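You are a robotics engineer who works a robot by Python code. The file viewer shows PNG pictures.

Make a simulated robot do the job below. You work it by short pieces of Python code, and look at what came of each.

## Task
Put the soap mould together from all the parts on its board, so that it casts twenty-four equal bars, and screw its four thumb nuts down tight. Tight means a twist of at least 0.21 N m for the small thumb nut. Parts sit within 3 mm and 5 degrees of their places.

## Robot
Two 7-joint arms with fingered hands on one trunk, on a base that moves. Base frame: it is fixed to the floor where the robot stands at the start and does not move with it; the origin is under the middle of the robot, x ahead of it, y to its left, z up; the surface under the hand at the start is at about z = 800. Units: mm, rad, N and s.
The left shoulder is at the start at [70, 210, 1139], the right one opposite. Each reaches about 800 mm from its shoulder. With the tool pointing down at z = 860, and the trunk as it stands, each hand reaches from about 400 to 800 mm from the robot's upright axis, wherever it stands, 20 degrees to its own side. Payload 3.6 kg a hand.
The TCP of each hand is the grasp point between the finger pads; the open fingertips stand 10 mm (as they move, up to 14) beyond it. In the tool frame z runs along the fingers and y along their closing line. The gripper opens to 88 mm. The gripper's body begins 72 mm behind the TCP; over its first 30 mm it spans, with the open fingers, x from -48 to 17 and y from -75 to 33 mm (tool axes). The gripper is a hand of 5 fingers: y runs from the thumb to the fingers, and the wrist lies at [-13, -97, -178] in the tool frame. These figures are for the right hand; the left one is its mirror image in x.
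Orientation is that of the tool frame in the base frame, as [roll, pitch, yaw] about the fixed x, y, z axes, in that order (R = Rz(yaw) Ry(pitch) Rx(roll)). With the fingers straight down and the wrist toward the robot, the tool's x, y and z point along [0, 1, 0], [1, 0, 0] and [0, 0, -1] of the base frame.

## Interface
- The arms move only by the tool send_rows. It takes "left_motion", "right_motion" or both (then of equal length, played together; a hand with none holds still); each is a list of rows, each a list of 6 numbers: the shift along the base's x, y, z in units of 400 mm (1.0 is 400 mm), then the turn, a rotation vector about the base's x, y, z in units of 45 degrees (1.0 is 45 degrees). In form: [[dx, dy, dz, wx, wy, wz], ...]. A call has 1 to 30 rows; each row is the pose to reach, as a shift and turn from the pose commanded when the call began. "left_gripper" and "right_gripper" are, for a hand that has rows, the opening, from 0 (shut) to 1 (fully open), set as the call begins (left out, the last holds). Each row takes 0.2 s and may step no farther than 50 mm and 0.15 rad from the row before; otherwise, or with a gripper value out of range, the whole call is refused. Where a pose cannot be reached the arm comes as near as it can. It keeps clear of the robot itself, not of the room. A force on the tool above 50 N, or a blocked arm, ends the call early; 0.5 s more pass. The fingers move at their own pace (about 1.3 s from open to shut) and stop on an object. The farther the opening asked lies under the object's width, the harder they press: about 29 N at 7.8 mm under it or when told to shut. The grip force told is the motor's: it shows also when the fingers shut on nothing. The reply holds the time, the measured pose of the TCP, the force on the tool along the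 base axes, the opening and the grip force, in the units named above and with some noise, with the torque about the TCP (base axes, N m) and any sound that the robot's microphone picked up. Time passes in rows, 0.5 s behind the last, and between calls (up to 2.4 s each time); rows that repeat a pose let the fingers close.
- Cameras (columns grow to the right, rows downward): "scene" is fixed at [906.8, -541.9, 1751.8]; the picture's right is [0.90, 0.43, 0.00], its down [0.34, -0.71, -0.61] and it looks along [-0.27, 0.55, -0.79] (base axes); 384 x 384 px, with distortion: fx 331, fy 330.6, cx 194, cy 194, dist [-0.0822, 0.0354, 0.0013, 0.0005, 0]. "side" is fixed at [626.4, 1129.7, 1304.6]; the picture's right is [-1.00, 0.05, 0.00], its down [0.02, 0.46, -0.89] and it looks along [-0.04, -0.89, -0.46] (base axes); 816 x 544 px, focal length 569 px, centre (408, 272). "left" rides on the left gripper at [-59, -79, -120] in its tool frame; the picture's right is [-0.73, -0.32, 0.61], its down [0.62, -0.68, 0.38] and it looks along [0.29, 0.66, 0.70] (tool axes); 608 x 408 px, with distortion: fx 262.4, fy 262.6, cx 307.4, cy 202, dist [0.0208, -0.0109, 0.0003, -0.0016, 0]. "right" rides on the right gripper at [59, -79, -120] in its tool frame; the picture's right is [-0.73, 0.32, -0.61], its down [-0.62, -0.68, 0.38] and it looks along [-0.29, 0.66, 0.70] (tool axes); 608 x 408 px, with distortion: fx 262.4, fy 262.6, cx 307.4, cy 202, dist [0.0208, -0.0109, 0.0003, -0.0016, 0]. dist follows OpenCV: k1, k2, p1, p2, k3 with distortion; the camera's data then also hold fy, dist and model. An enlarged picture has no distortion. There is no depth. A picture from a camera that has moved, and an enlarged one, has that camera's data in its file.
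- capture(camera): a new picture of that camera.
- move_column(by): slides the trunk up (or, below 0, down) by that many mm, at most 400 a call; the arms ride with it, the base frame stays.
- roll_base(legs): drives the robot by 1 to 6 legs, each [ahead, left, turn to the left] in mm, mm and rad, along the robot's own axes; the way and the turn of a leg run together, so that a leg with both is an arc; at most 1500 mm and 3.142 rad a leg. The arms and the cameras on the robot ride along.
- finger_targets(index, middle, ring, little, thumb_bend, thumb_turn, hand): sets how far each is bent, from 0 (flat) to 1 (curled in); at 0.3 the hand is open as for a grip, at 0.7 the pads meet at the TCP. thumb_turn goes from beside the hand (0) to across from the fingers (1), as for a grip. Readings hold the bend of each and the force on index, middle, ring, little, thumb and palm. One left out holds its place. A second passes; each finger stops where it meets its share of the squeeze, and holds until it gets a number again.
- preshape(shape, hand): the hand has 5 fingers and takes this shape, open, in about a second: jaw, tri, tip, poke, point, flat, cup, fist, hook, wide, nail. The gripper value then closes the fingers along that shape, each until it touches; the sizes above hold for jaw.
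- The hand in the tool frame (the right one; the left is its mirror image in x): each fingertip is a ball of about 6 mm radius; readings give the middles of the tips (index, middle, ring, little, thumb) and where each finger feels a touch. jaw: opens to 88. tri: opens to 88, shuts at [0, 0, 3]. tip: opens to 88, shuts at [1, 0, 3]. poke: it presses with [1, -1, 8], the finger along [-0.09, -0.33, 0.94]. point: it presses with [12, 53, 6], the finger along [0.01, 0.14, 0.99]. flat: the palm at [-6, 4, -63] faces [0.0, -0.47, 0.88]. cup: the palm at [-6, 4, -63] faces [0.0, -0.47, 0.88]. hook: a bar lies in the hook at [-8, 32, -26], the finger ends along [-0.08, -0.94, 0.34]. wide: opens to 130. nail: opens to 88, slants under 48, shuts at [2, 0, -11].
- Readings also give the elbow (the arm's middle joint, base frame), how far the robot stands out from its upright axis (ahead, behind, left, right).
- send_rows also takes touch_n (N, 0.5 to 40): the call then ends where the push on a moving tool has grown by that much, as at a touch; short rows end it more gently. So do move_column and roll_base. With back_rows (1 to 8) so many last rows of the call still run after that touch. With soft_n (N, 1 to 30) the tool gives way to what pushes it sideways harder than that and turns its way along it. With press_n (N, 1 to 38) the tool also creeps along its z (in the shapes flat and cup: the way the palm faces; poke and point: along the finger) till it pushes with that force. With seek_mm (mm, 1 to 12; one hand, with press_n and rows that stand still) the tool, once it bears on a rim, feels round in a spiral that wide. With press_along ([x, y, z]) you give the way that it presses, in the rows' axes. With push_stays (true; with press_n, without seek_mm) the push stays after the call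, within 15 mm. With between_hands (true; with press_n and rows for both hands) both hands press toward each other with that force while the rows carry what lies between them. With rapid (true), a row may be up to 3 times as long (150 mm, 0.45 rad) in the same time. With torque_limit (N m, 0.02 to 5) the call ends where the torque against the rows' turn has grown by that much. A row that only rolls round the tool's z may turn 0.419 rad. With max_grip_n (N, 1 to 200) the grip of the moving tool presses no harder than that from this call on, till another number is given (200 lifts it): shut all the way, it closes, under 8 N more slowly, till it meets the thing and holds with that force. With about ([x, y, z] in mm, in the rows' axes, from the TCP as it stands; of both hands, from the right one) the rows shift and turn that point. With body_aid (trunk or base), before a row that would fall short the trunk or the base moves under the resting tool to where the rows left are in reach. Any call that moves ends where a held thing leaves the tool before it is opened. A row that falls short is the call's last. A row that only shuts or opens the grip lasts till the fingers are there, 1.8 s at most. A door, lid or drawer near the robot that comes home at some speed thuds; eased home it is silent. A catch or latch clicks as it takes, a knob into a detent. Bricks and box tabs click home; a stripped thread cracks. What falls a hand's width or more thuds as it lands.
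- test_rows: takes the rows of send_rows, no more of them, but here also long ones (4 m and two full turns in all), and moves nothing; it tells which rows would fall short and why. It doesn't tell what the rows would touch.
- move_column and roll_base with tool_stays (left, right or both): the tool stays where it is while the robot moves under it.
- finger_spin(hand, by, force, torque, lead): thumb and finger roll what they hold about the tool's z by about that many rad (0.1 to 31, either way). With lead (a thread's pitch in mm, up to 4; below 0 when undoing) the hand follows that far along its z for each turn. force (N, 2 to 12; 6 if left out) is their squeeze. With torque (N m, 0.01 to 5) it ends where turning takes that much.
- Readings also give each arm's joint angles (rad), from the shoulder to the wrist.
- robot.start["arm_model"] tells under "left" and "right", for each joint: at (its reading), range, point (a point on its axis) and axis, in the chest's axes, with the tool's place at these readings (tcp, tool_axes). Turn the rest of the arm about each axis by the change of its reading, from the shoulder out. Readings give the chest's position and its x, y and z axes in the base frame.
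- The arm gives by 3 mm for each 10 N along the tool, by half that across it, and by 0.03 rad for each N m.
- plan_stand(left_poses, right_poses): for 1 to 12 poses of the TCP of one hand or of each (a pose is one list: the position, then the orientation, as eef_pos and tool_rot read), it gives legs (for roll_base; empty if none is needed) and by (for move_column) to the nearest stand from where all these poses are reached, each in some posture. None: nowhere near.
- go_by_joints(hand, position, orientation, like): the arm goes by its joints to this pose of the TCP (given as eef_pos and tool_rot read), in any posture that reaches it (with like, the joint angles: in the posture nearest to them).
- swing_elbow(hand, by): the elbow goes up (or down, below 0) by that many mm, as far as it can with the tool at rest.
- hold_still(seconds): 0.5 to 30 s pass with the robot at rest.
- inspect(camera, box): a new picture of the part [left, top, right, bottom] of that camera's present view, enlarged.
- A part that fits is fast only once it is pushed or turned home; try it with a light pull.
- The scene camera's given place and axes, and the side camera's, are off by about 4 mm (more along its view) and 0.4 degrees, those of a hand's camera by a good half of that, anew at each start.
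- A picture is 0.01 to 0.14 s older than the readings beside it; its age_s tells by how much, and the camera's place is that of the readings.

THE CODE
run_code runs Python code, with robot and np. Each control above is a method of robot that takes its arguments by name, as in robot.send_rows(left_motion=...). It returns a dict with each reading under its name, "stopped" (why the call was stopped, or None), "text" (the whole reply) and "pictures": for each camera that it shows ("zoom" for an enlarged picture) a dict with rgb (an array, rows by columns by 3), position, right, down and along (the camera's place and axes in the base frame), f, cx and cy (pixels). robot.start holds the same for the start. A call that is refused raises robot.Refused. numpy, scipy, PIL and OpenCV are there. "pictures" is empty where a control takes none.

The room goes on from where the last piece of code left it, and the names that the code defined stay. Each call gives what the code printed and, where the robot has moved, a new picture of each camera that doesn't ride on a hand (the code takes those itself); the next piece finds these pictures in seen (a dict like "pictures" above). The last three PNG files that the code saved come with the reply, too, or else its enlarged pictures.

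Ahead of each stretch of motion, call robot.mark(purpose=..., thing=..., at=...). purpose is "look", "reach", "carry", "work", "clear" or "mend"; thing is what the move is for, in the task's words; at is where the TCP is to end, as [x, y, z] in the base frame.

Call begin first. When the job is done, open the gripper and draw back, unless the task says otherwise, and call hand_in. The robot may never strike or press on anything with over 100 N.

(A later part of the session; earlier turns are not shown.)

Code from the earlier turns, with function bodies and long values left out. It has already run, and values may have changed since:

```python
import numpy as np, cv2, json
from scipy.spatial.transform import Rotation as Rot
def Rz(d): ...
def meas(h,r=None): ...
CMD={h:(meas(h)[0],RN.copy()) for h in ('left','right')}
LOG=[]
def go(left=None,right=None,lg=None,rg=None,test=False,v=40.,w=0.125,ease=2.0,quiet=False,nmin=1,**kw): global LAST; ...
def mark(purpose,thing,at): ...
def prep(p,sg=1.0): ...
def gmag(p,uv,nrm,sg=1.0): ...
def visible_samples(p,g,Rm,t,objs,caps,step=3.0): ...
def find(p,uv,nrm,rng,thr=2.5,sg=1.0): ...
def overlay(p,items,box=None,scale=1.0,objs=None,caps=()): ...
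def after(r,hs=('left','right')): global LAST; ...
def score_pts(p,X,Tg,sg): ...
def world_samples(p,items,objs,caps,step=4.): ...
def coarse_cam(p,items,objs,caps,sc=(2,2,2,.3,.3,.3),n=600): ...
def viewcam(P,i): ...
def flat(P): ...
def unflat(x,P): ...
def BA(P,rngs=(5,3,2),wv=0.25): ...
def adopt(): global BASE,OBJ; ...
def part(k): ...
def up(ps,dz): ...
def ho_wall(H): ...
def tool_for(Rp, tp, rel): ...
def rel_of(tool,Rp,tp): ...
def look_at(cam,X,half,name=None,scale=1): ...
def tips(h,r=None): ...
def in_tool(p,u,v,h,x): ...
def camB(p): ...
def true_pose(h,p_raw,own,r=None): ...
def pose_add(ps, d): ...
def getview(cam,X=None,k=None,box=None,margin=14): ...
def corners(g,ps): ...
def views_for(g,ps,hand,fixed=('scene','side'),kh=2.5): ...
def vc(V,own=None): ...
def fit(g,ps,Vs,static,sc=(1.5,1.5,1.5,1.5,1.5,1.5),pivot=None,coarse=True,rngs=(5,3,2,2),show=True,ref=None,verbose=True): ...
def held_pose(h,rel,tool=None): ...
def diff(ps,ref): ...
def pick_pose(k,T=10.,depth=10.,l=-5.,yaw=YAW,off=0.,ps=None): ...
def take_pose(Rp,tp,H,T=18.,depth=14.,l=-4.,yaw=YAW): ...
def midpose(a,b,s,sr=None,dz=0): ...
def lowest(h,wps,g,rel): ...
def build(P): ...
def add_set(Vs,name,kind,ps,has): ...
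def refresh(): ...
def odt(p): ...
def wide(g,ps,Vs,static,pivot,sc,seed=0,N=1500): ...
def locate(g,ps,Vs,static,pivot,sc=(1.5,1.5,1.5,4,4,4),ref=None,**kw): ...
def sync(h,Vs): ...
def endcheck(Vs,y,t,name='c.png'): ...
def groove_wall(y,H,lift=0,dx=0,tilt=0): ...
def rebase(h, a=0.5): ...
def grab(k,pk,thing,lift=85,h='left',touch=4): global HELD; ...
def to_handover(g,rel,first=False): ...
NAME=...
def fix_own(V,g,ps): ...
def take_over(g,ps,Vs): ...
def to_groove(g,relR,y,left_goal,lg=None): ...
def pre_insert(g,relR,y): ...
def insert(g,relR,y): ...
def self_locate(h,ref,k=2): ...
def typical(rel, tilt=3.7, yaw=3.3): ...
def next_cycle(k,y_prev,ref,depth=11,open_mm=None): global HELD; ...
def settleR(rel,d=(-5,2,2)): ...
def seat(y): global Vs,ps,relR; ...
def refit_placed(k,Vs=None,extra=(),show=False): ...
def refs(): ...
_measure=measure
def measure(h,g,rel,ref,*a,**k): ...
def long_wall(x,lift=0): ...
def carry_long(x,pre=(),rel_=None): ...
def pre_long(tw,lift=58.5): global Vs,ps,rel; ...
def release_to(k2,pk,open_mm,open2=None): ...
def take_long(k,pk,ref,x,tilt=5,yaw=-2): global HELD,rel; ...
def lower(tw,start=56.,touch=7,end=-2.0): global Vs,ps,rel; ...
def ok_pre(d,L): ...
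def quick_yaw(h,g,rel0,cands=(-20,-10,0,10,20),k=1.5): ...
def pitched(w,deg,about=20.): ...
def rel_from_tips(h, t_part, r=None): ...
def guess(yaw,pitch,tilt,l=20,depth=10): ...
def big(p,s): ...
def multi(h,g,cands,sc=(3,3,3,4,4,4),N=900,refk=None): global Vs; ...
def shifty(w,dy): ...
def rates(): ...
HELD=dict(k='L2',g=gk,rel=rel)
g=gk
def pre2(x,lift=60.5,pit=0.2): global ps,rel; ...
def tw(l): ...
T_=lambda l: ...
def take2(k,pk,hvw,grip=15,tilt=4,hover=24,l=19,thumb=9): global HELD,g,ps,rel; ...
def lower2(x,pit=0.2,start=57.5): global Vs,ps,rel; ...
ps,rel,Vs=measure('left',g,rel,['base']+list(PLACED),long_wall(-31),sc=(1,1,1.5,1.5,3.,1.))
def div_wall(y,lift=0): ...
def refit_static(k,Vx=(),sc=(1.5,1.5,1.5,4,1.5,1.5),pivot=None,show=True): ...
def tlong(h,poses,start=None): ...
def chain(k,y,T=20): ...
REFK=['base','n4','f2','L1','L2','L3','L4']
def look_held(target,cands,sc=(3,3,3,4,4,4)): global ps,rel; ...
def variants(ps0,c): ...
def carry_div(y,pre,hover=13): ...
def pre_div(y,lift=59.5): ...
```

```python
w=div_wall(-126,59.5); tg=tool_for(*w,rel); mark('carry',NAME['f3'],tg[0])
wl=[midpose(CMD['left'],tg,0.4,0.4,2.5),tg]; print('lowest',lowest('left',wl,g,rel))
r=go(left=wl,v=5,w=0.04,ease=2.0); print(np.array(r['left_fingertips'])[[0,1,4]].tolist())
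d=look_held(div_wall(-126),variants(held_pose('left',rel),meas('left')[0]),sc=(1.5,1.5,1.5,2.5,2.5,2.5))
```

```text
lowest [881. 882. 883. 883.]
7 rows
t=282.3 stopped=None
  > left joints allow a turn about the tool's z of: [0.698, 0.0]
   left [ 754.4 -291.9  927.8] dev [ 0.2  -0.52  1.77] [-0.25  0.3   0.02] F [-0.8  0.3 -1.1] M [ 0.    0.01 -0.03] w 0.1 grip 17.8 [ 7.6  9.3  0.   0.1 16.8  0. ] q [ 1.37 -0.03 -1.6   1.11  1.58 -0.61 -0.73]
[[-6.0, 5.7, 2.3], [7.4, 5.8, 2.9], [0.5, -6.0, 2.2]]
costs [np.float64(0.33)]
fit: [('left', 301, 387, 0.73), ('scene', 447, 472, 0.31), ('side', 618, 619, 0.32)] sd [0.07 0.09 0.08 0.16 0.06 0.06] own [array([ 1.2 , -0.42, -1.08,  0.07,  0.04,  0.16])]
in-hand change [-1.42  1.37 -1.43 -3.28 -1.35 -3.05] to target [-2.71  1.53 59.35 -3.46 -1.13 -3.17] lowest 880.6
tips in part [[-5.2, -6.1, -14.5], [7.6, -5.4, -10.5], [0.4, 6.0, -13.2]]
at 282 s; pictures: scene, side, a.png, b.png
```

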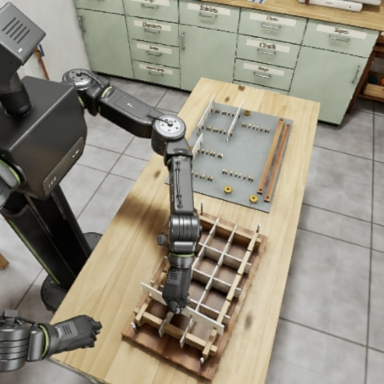

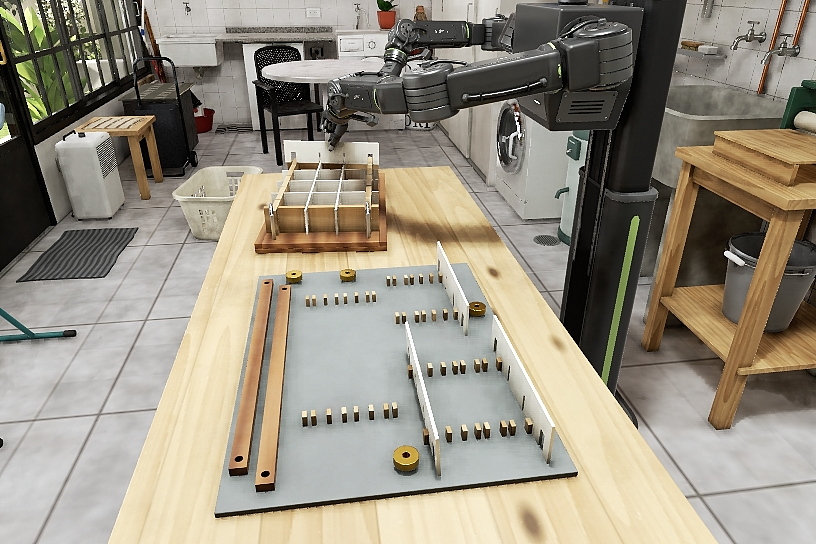

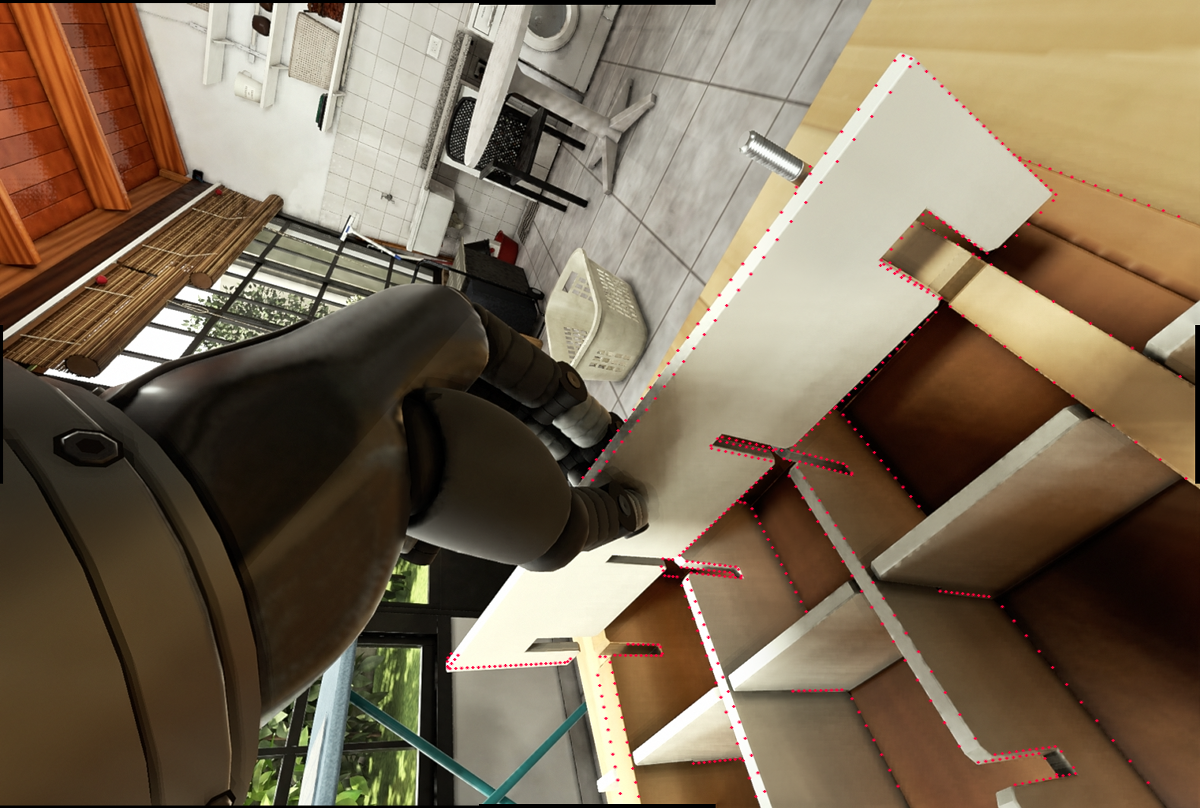

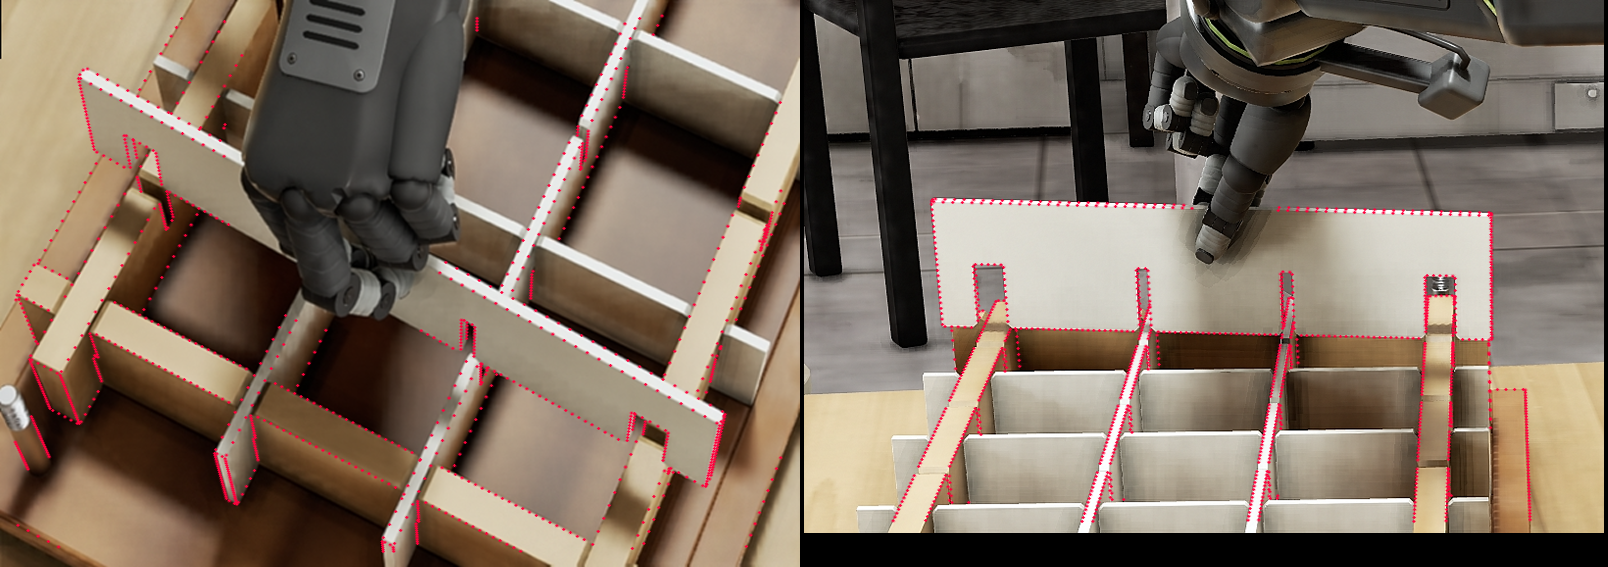

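```python
_=rates()
w=div_wall(-126,60.5); tg=tool_for(*w,rel); mark('carry',NAME['f3'],tg[0])
tg=midpose(CMD['left'],tg,1.0,0.8); wl=[tg]
r=go(left=wl,v=1.5,w=0.02,ease=1.5,lg=0,max_grip_n=200); print(np.array(r['left_fingertips'])[[0,1,4]].tolist())
d=look_held(div_wall(-126),variants(held_pose('left',rel),meas('left')[0]),sc=(1.5,1.5,1.5,2.5,2.5,2.5)); _=rates()
```

```text
left 0.1 [-0.15 -0.44 -0.26 -0.19 -0.27  0.91]
scene 0.24 [-0.5   0.13 -0.27 -0.04 -0.47 -0.21]
side 0.13 [-0.14  0.03 -0.05  0.02 -0.23  0.46]
5 rows
t=284.0 stopped=None
  > left joints allow a turn about the tool's z of: [0.524, 0.0]
   left [ 756.1 -292.9  928.1] dev [ 0.76 -0.69 -0.43] [-0.08 -0.3   0.2 ] F [ 0.5 -0.4 -0.5] M [-0.02  0.02 -0.02] w 0.1 grip 28.9 [12.3 13.9  0.   0.  26.   0.1] q [ 1.4  -0.07 -1.63  1.08  1.54 -0.63 -0.64]
[[-6.3, 5.7, 2.7], [7.4, 5.8, 2.9], [0.5, -6.0, 2.2]]
costs [np.float64(0.23)]
fit: [('left', 382, 386, 0.3), ('scene', 419, 465, 0.31), ('side', 619, 619, 0.32)] sd [0.07 0.09 0.08 0.13 0.06 0.06] own [array([ 0.8 , -0.55, -1.07,  0.04,  0.04, -0.04])]
in-hand change [ 1.96 -0.42 -0.21  0.5  -0.43 -0.25] to target [ 1.17 -0.49 59.76 -0.28 -0.9  -0.69] lowest 881.7
tips in part [[-7.5, -5.8, -15.0], [5.4, -4.9, -10.5], [-1.8, 6.4, -13.3]]
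left 0.08 [ 0.08 -0.34 -0.09  0.09  0.02  0.01]
scene 0.3 [-0.06  0.12 -0.26 -0.05 -0.07 -0.05]
side 0.15 [-0.03  0.03  0.07  0.51 -0.1   0.26]
at 284 s; pictures: scene, side, a.png, b.png
```

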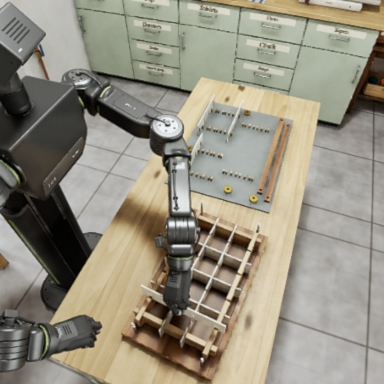

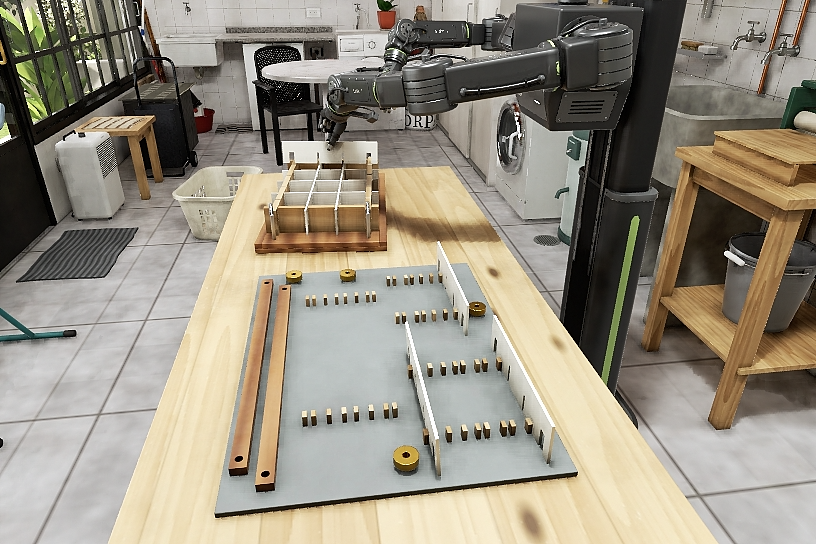

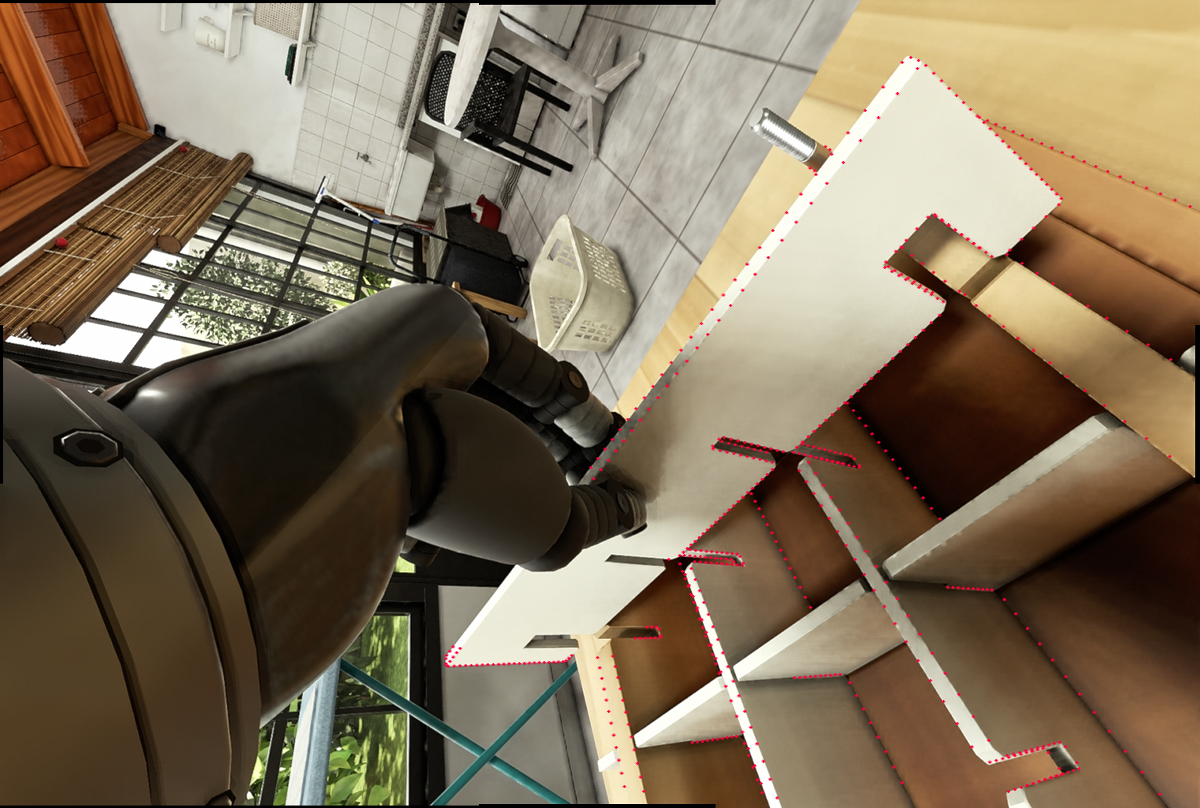

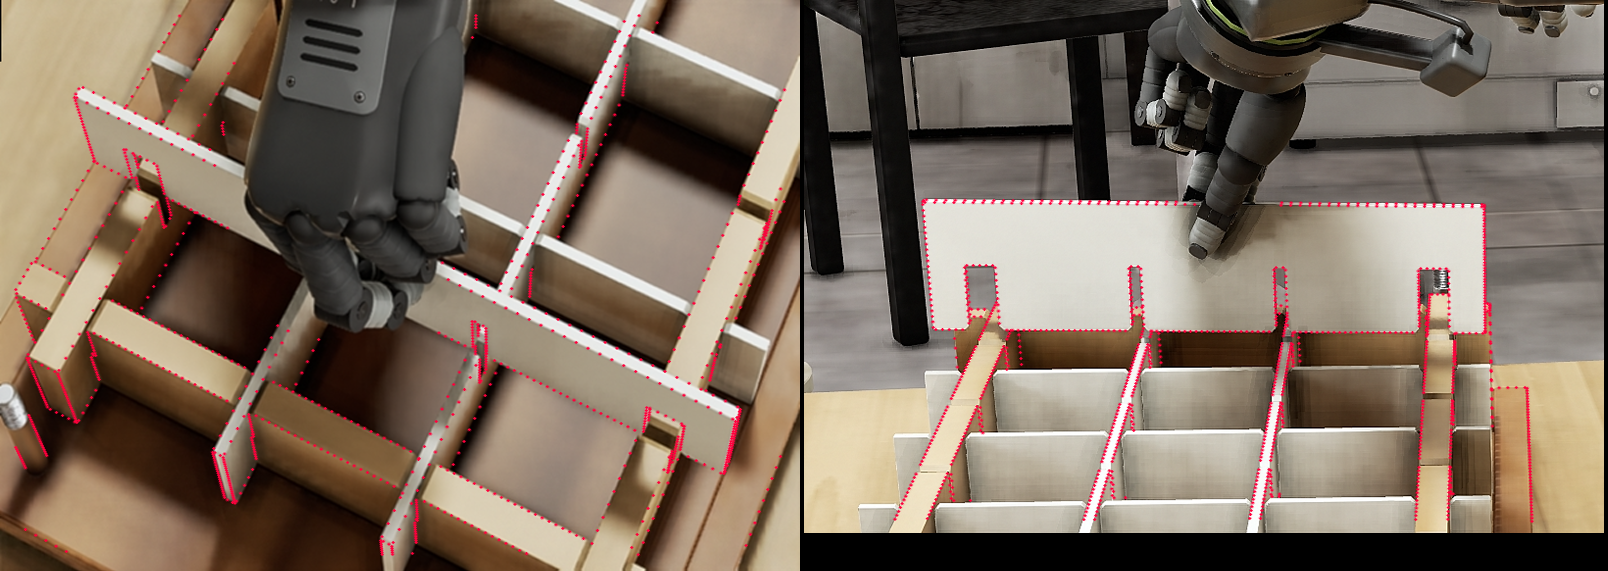

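```python
def lower_div(y,start=57.0):
    global ps,rel,Vs
    T_=lambda l: tool_for(*div_wall(y,l),rel); mark('carry',NAME[HELD['k']],T_(0)[0])
    r=go(left=[T_(start)+(1.6,),T_(-1.5)+(4.8,)],ease=0,touch_n=6,w=0.02); keep=CMD['left']
    ps,rel,Vs=_measure('left',g,rel,REFK,div_wall(y),sc=(1,1,1.5,1.5,1.,1.))
    if not r['stopped']: CMD['left']=keep
    return diff(ps,div_wall(y))
d=lower_div(-126)
```

```text
15 rows
t=287.5 stopped=None
  > left joints allow a turn about the tool's z of: [0.524, 0.0]
   left [ 753.4 -292.7  867.8] dev [ 0.11 -0.79  1.03] [-0.06 -0.14 -0.12] F [0.9 0.5 2.4] M [ 0.02 -0.02 -0.04] w 0.1 grip 29.1 [12.6 13.7  0.   0.1 25.7  0. ] q [ 1.26 -0.11 -1.61  0.97  1.49 -0.6  -0.72]
wide cost 0.16 fit: [('left', 210, 214, 0.31), ('scene', 323, 343, 0.29), ('side', 248, 249, 0.21)] sd [0.08 0.09 0.1  0.16 0.07 0.06] own [array([ 1.17, -0.38, -1.01, -0.05,  0.12,  0.04])]
moved in hand [ 0.64  0.14  1.24 -0.4   0.06  0.08] to target [-0.72  0.19  0.09 -0.33 -0.03 -0.04]
at 287 s; pictures: scene, side, a.png, b.png
```

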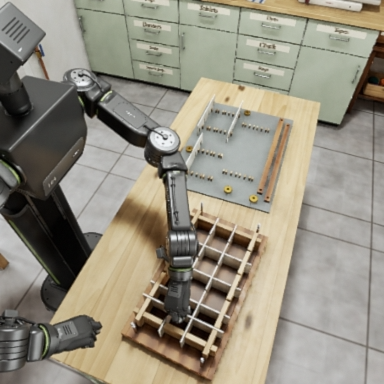

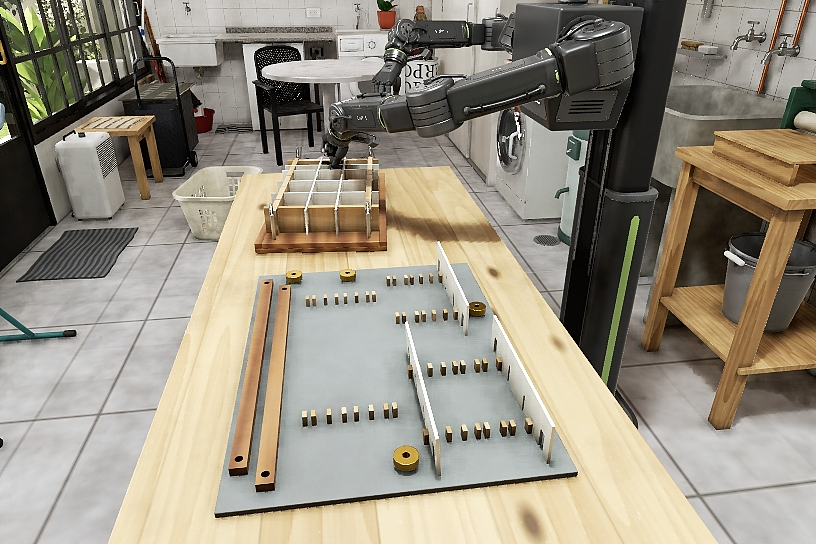

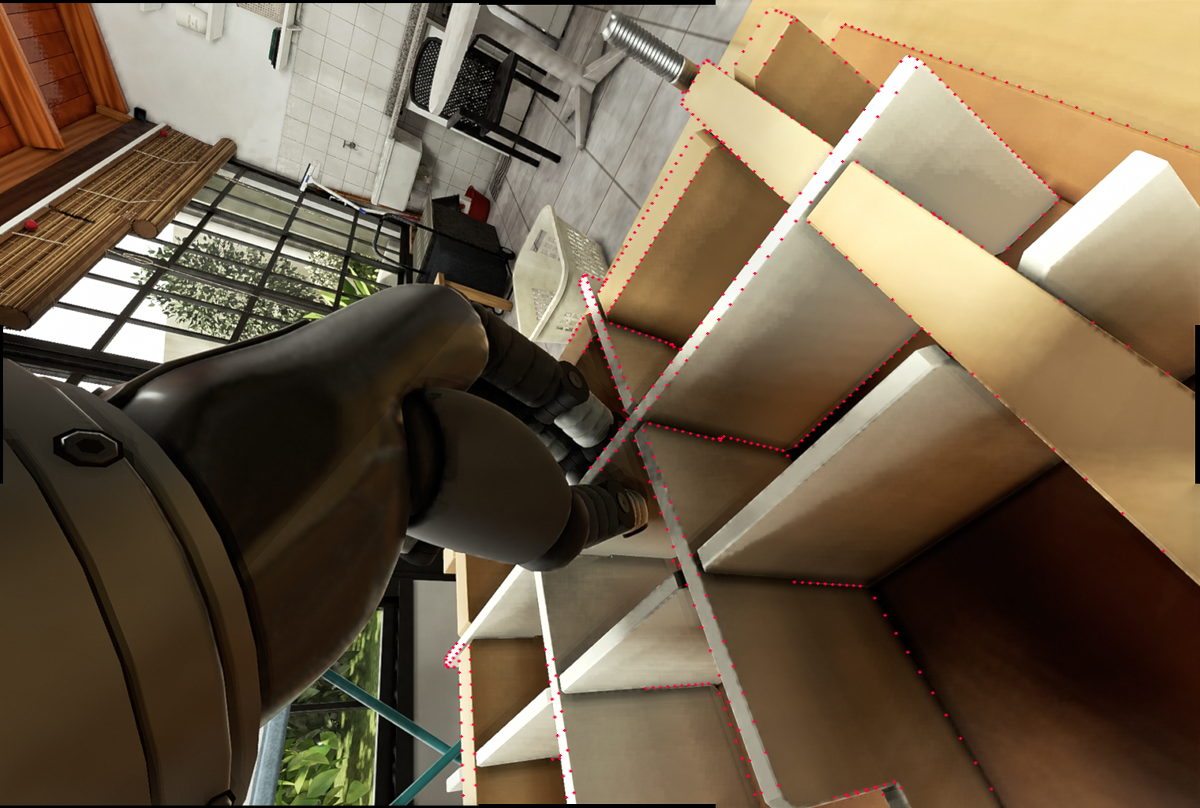

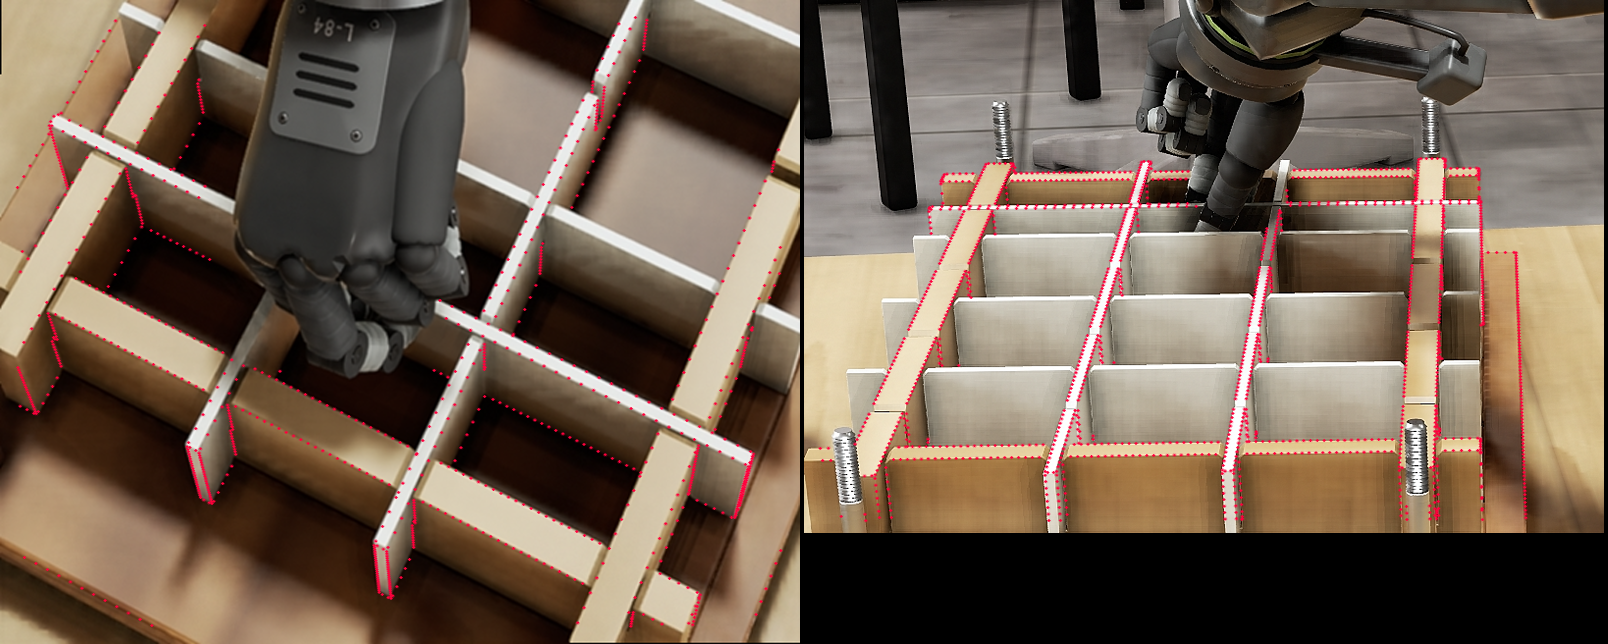

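```python
pk=pick_pose('f1',T=20,depth=9,l=-1,yaw=0,off=0.5); print(pk[0])
ok=release_to('f1',pk,14); print(ok)
if ok: V=self_locate('left',['f1','n5','b1','b2'])
```

```text
[514.02 273.93 853.55]
22 rows; left hand would fall short: row 17 (row 17: joint 4 at its end (1 is at the shoulder); short by 30.0 mm and 0.07 rad; another posture of the arm reaches the last pose; with body_aid the robot looks for a place from which the rows are in reach)
left fingertips at the last pose, as now bent (base frame): [[529.0, 269.0, 881.0], [528.0, 283.0, 886.0], [509.0, 277.0, 938.0], [508.0, 283.0, 945.0], [502.0, 273.0, 884.0]]
False
at 289 s; pictures: scene, side
```

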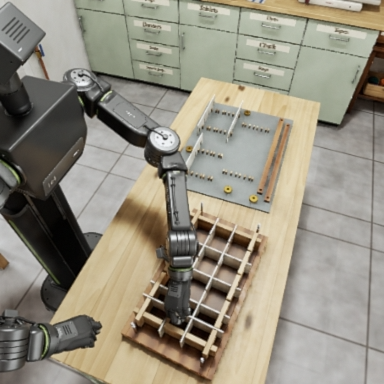

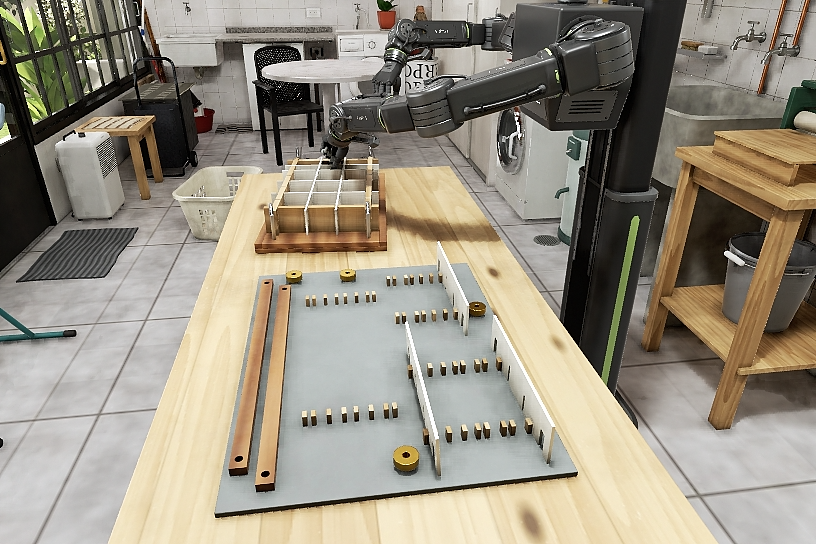

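```python
c0=CMD['left']; a=up(c0,62); hv=up(pk,32); b=(pk[0]+[42,-8,55],pk[1])
m=midpose(a,b,0.62,0.55,16); m=(m[0]+[22,0,0],m[1])
wl=[up(c0,22)+(18,),a,m,b,hv+(25,)]; print(m[0])
r=go(left=wl,test=True)
if 'every row' in r['text']:
    mark('reach',NAME['f1'],pk[0]); r=go(left=wl); V=self_locate('left',['f1','n5','b1','b2'])
```

```text
[652.98  53.95 932.23]
22 rows; every row is in reach
left fingertips at the last pose, as now bent (base frame): [[529.0, 269.0, 881.0], [528.0, 283.0, 886.0], [509.0, 277.0, 938.0], [508.0, 283.0, 945.0], [502.0, 273.0, 884.0]]
22 rows
t=294.6 stopped=None
  > left joints allow a turn about the tool's z of: [1.92, -0.175]
   left [514.7 274.2 886.4] dev [0.68 0.27 0.85] [-0.11 -0.1   0.05] F [ 0.7  0.2 -0.4] M [ 0.    0.04 -0.01] w 14.4 grip 0.0 [0.1 0.  0.  0.  0.1 0. ] q [ 1.11  1.61 -1.66  2.43  0.38 -1.14  1.09]
own left [-0.55 -0.09  0.94  0.08  0.02  0.06] cmd shift [1.63 0.9  0.76]
at 295 s; pictures: scene, side, c.png
```

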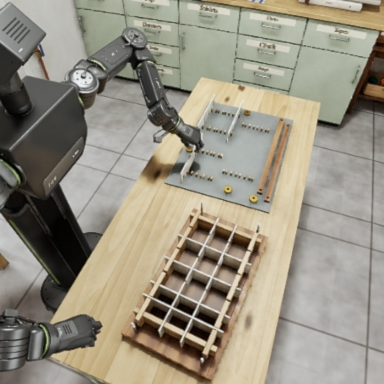

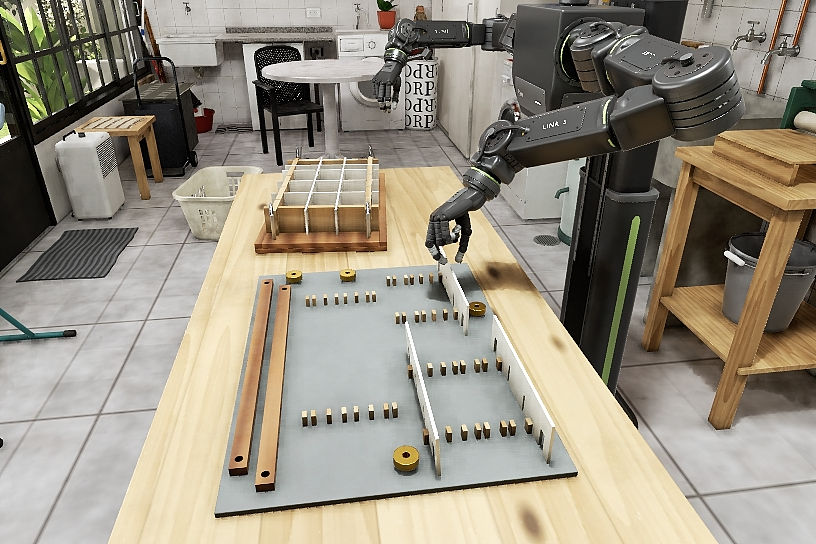

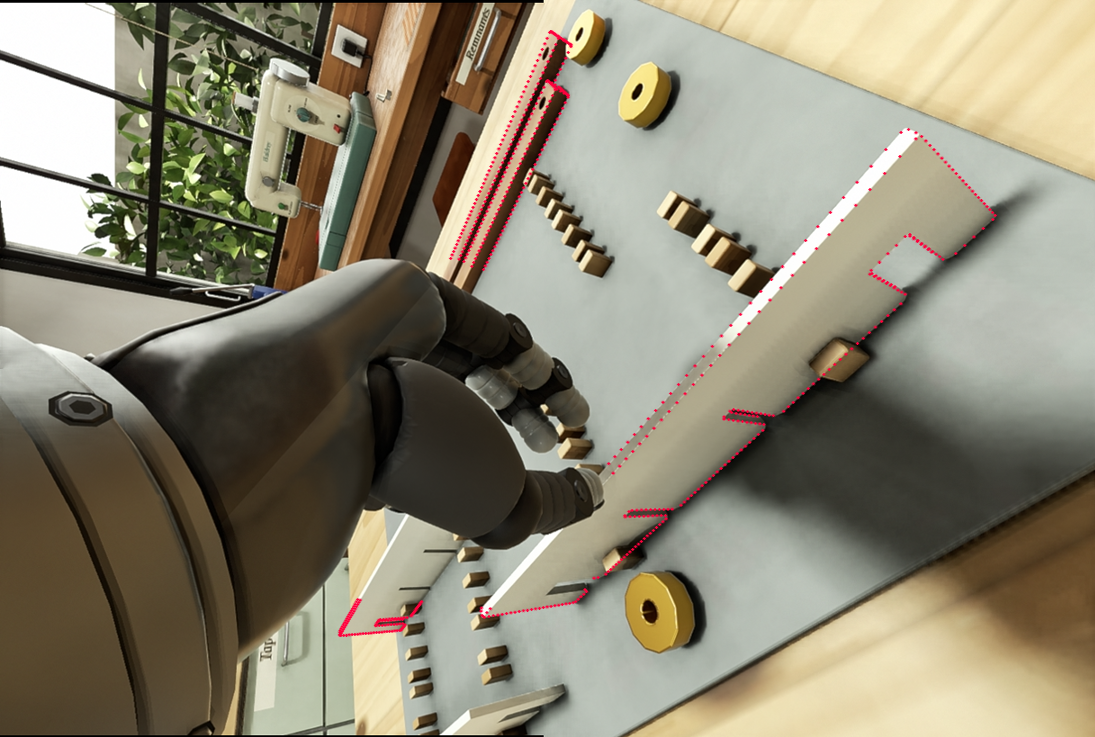

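```python
assert take2('f1',pk,None,grip=200,tilt=5)
d=carry_div(-42,[up(pk,18)+(14,),up(pk,32)+(25,),(pk[0]+[75,-35,88],Rz(-8)@pk[1])],hover=11)
```

```text
[[-6.6  3.8  4.6]
 [ 8.2  4.7  3.2]
 [ 1.2 -6.3  1.5]] [14.4, 13.3, 0.0, 0.1, 26.6, 0.1]
lowest [811. 822. 841. 864. 885. 900. 910. 919. 927. 930. 930. 930. 930. 930.
 931. 931. 928. 920. 907. 895. 890.]
21 rows; every row is in reach
left fingertips at the last pose, as now bent (base frame): [[751.0, -214.0, 931.0], [765.0, -214.0, 937.0], [759.0, -199.0, 991.0], [765.0, -198.0, 999.0], [758.0, -204.0, 934.0]]
21 rows
t=303.6 stopped=None
  > left joints allow a turn about the tool's z of: [1.047, -1.571]
   left [ 757.2 -209.3  936.7] dev [ 0.91 -0.88  0.17] [ 0.39 -0.06  0.34] F [-0.5  0.6  0.3] M [ 0.01 -0.02  0.01] w 0.1 grip 29.5 [14.6 13.4  0.1  0.1 28.   0. ] q [ 1.38  0.18 -1.54  1.3   1.54 -0.73 -0.72]
[[-8.1, 4.0, 4.0], [8.2, 4.7, 3.2], [0.0, -6.3, 2.5]]
costs [np.float64(0.21)]
fit: [('left', 398, 419, 0.3), ('scene', 461, 470, 0.26), ('side', 618, 624, 0.44)] sd [0.07 0.1  0.08 0.14 0.06 0.05] own [array([-0.4 , -0.32, -1.02,  0.05,  0.03, -0.02])]
in-hand change [ 2.95 -0.63 -0.97  3.34  0.06 -0.95] to target [ 3.17 -1.23 66.43  3.72  0.05 -0.64] lowest 890.1
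tips in part [[-9.4, -4.8, -14.9], [5.6, -4.3, -8.5], [-2.5, 6.1, -12.2]]
at 304 s; pictures: scene, side, a.png, b.png
```

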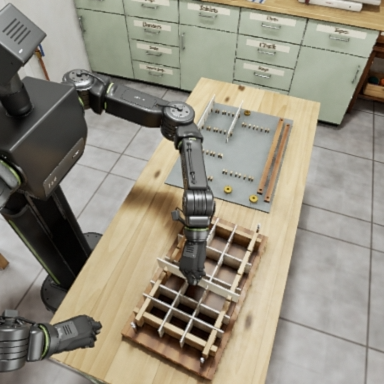

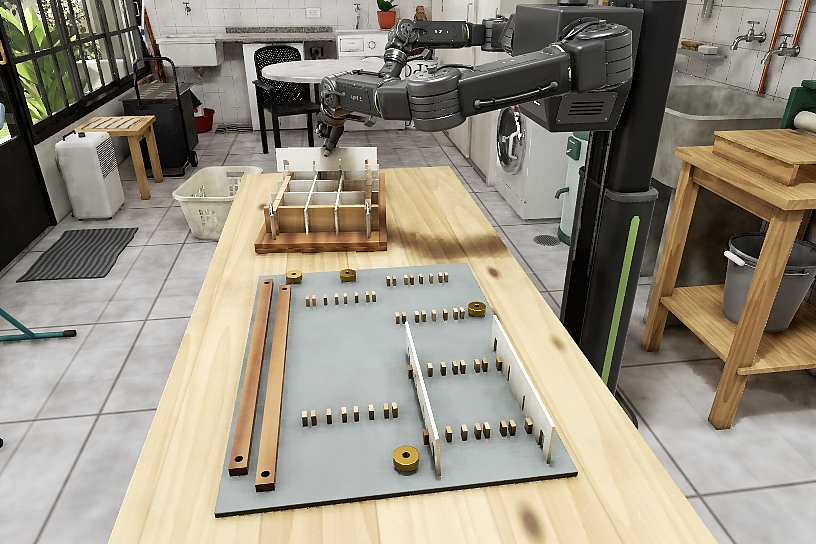

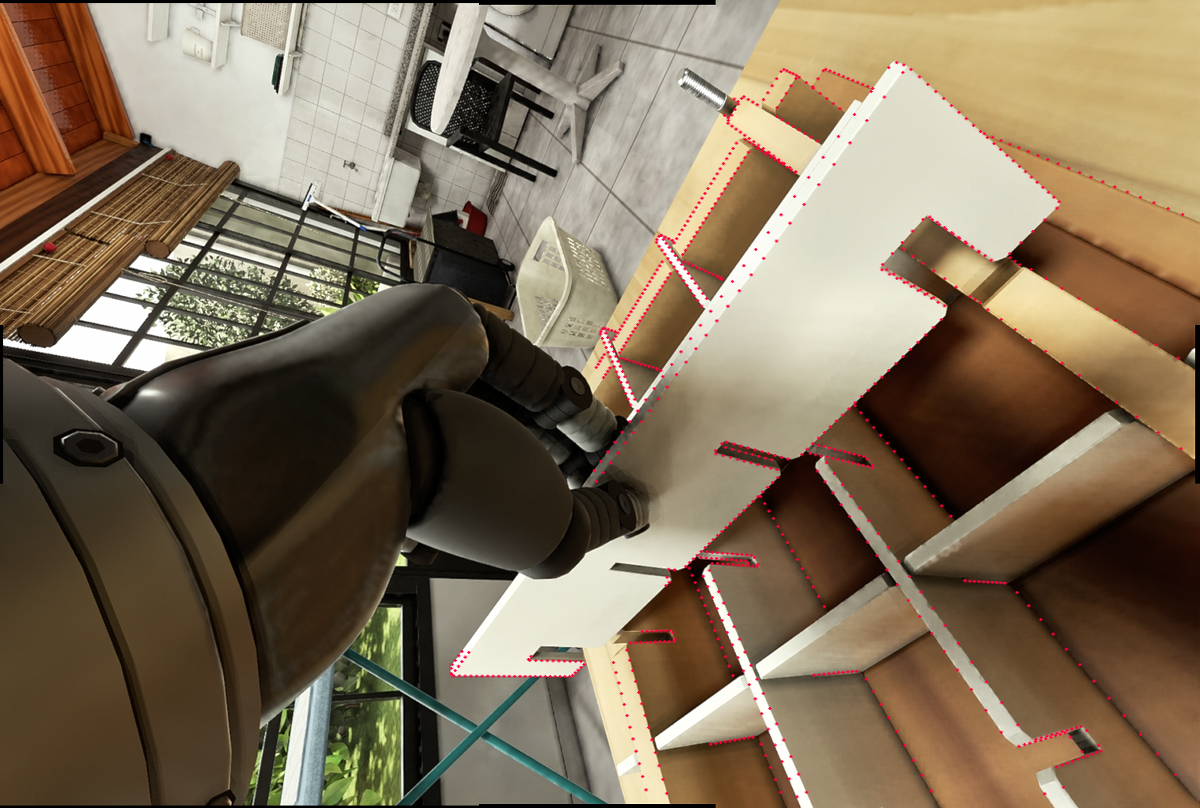

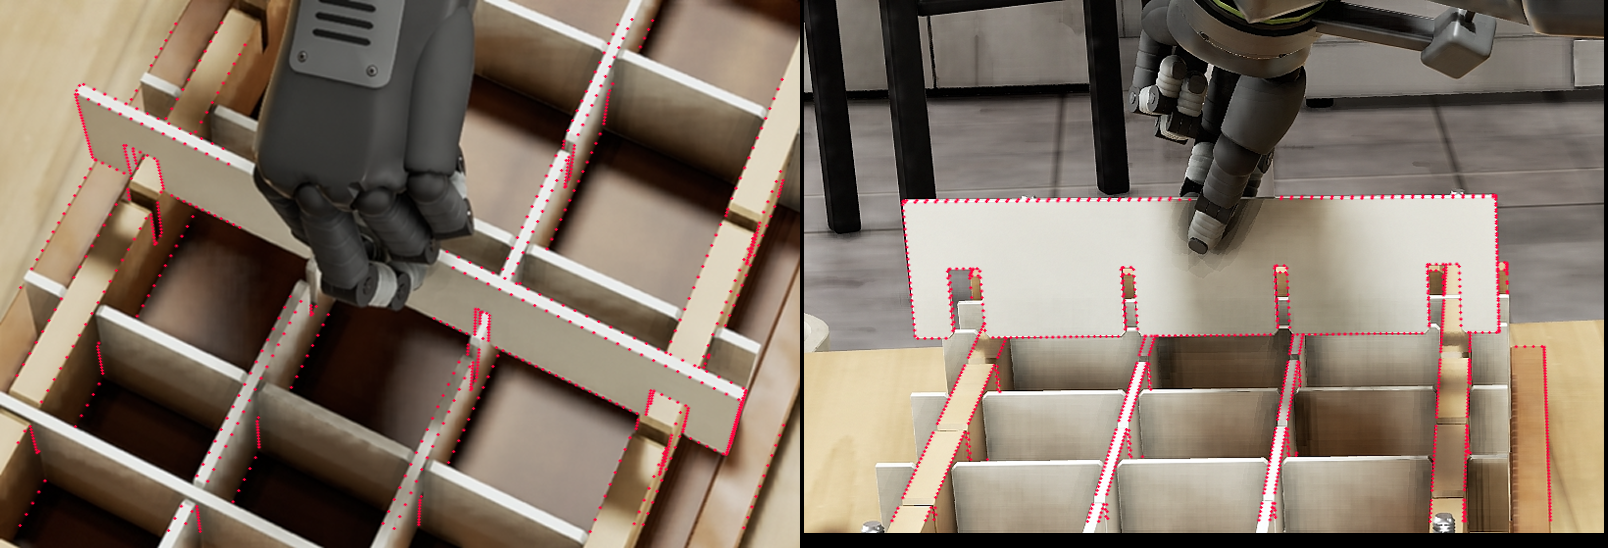

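```python
def pre_div(y,lift=59.0):
    w=div_wall(y,lift); tg=tool_for(*w,rel); mark('carry',NAME[HELD['k']],tg[0])
    wl=[midpose(CMD['left'],tg,0.45,0.85),tg]
    r=go(left=wl,v=5,w=0.035,ease=1.5,quiet=True); print(r['stopped'],r['left_force'])
    return look_held(div_wall(y),variants(held_pose('left',rel),meas('left')[0]),sc=(1.5,1.5,1.5,2.5,2.5,2.5))
def ok_div(d): return np.abs(d[:2]).max()<2.8 and abs(d[5])<1.6 and abs(d[4])<1.5 and abs(d[3])<2.5
d=pre_div(-42)
if ok_div(d): d=lower_div(-42)
```

```text
None [0.0, 0.6, -1.5]
costs [np.float64(0.22)]
fit: [('left', 383, 409, 0.25), ('scene', 469, 489, 0.24), ('side', 608, 617, 0.42)] sd [0.07 0.1  0.08 0.14 0.06 0.05] own [array([ 1.08, -0.05, -1.21, -0.1 ,  0.02,  0.01])]
in-hand change [ 0.8  -1.66  1.06  0.21  0.22 -0.06] to target [-0.59  0.14 59.25  0.25  0.13 -0.06] lowest 882.8
tips in part [[-9.8, -4.1, -14.7], [5.2, -3.6, -8.2], [-2.9, 6.8, -12.1]]
14 rows
t=308.2 stopped=None
  > left joints allow a turn about the tool's z of: [1.047, -0.175]
   left [ 753.5 -208.9  870.3] dev [ 0.94 -2.19  1.83] [-0.19 -0.   -0.16] F [1.3 0.  2.1] M [0.02 0.   0.  ] w 0.1 grip 28.9 [15.3 13.8  0.   0.  28.6  0. ] q [ 1.22  0.19 -1.54  1.24  1.54 -0.59 -0.84]
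wide cost 0.20 fit: [('left', 161, 162, 0.31), ('scene', 339, 366, 0.21), ('side', 248, 248, 0.26)] sd [0.07 0.1  0.1  0.23 0.07 0.07] own [array([ 1.33,  0.55, -1.5 , -0.06,  0.06, -0.06])]
moved in hand [-0.54  0.79  0.6   0.35 -0.09  0.03] to target [-0.62  0.48  0.13  0.19 -0.02 -0.07]
at 308 s; pictures: scene, side, a.png, b.png
```

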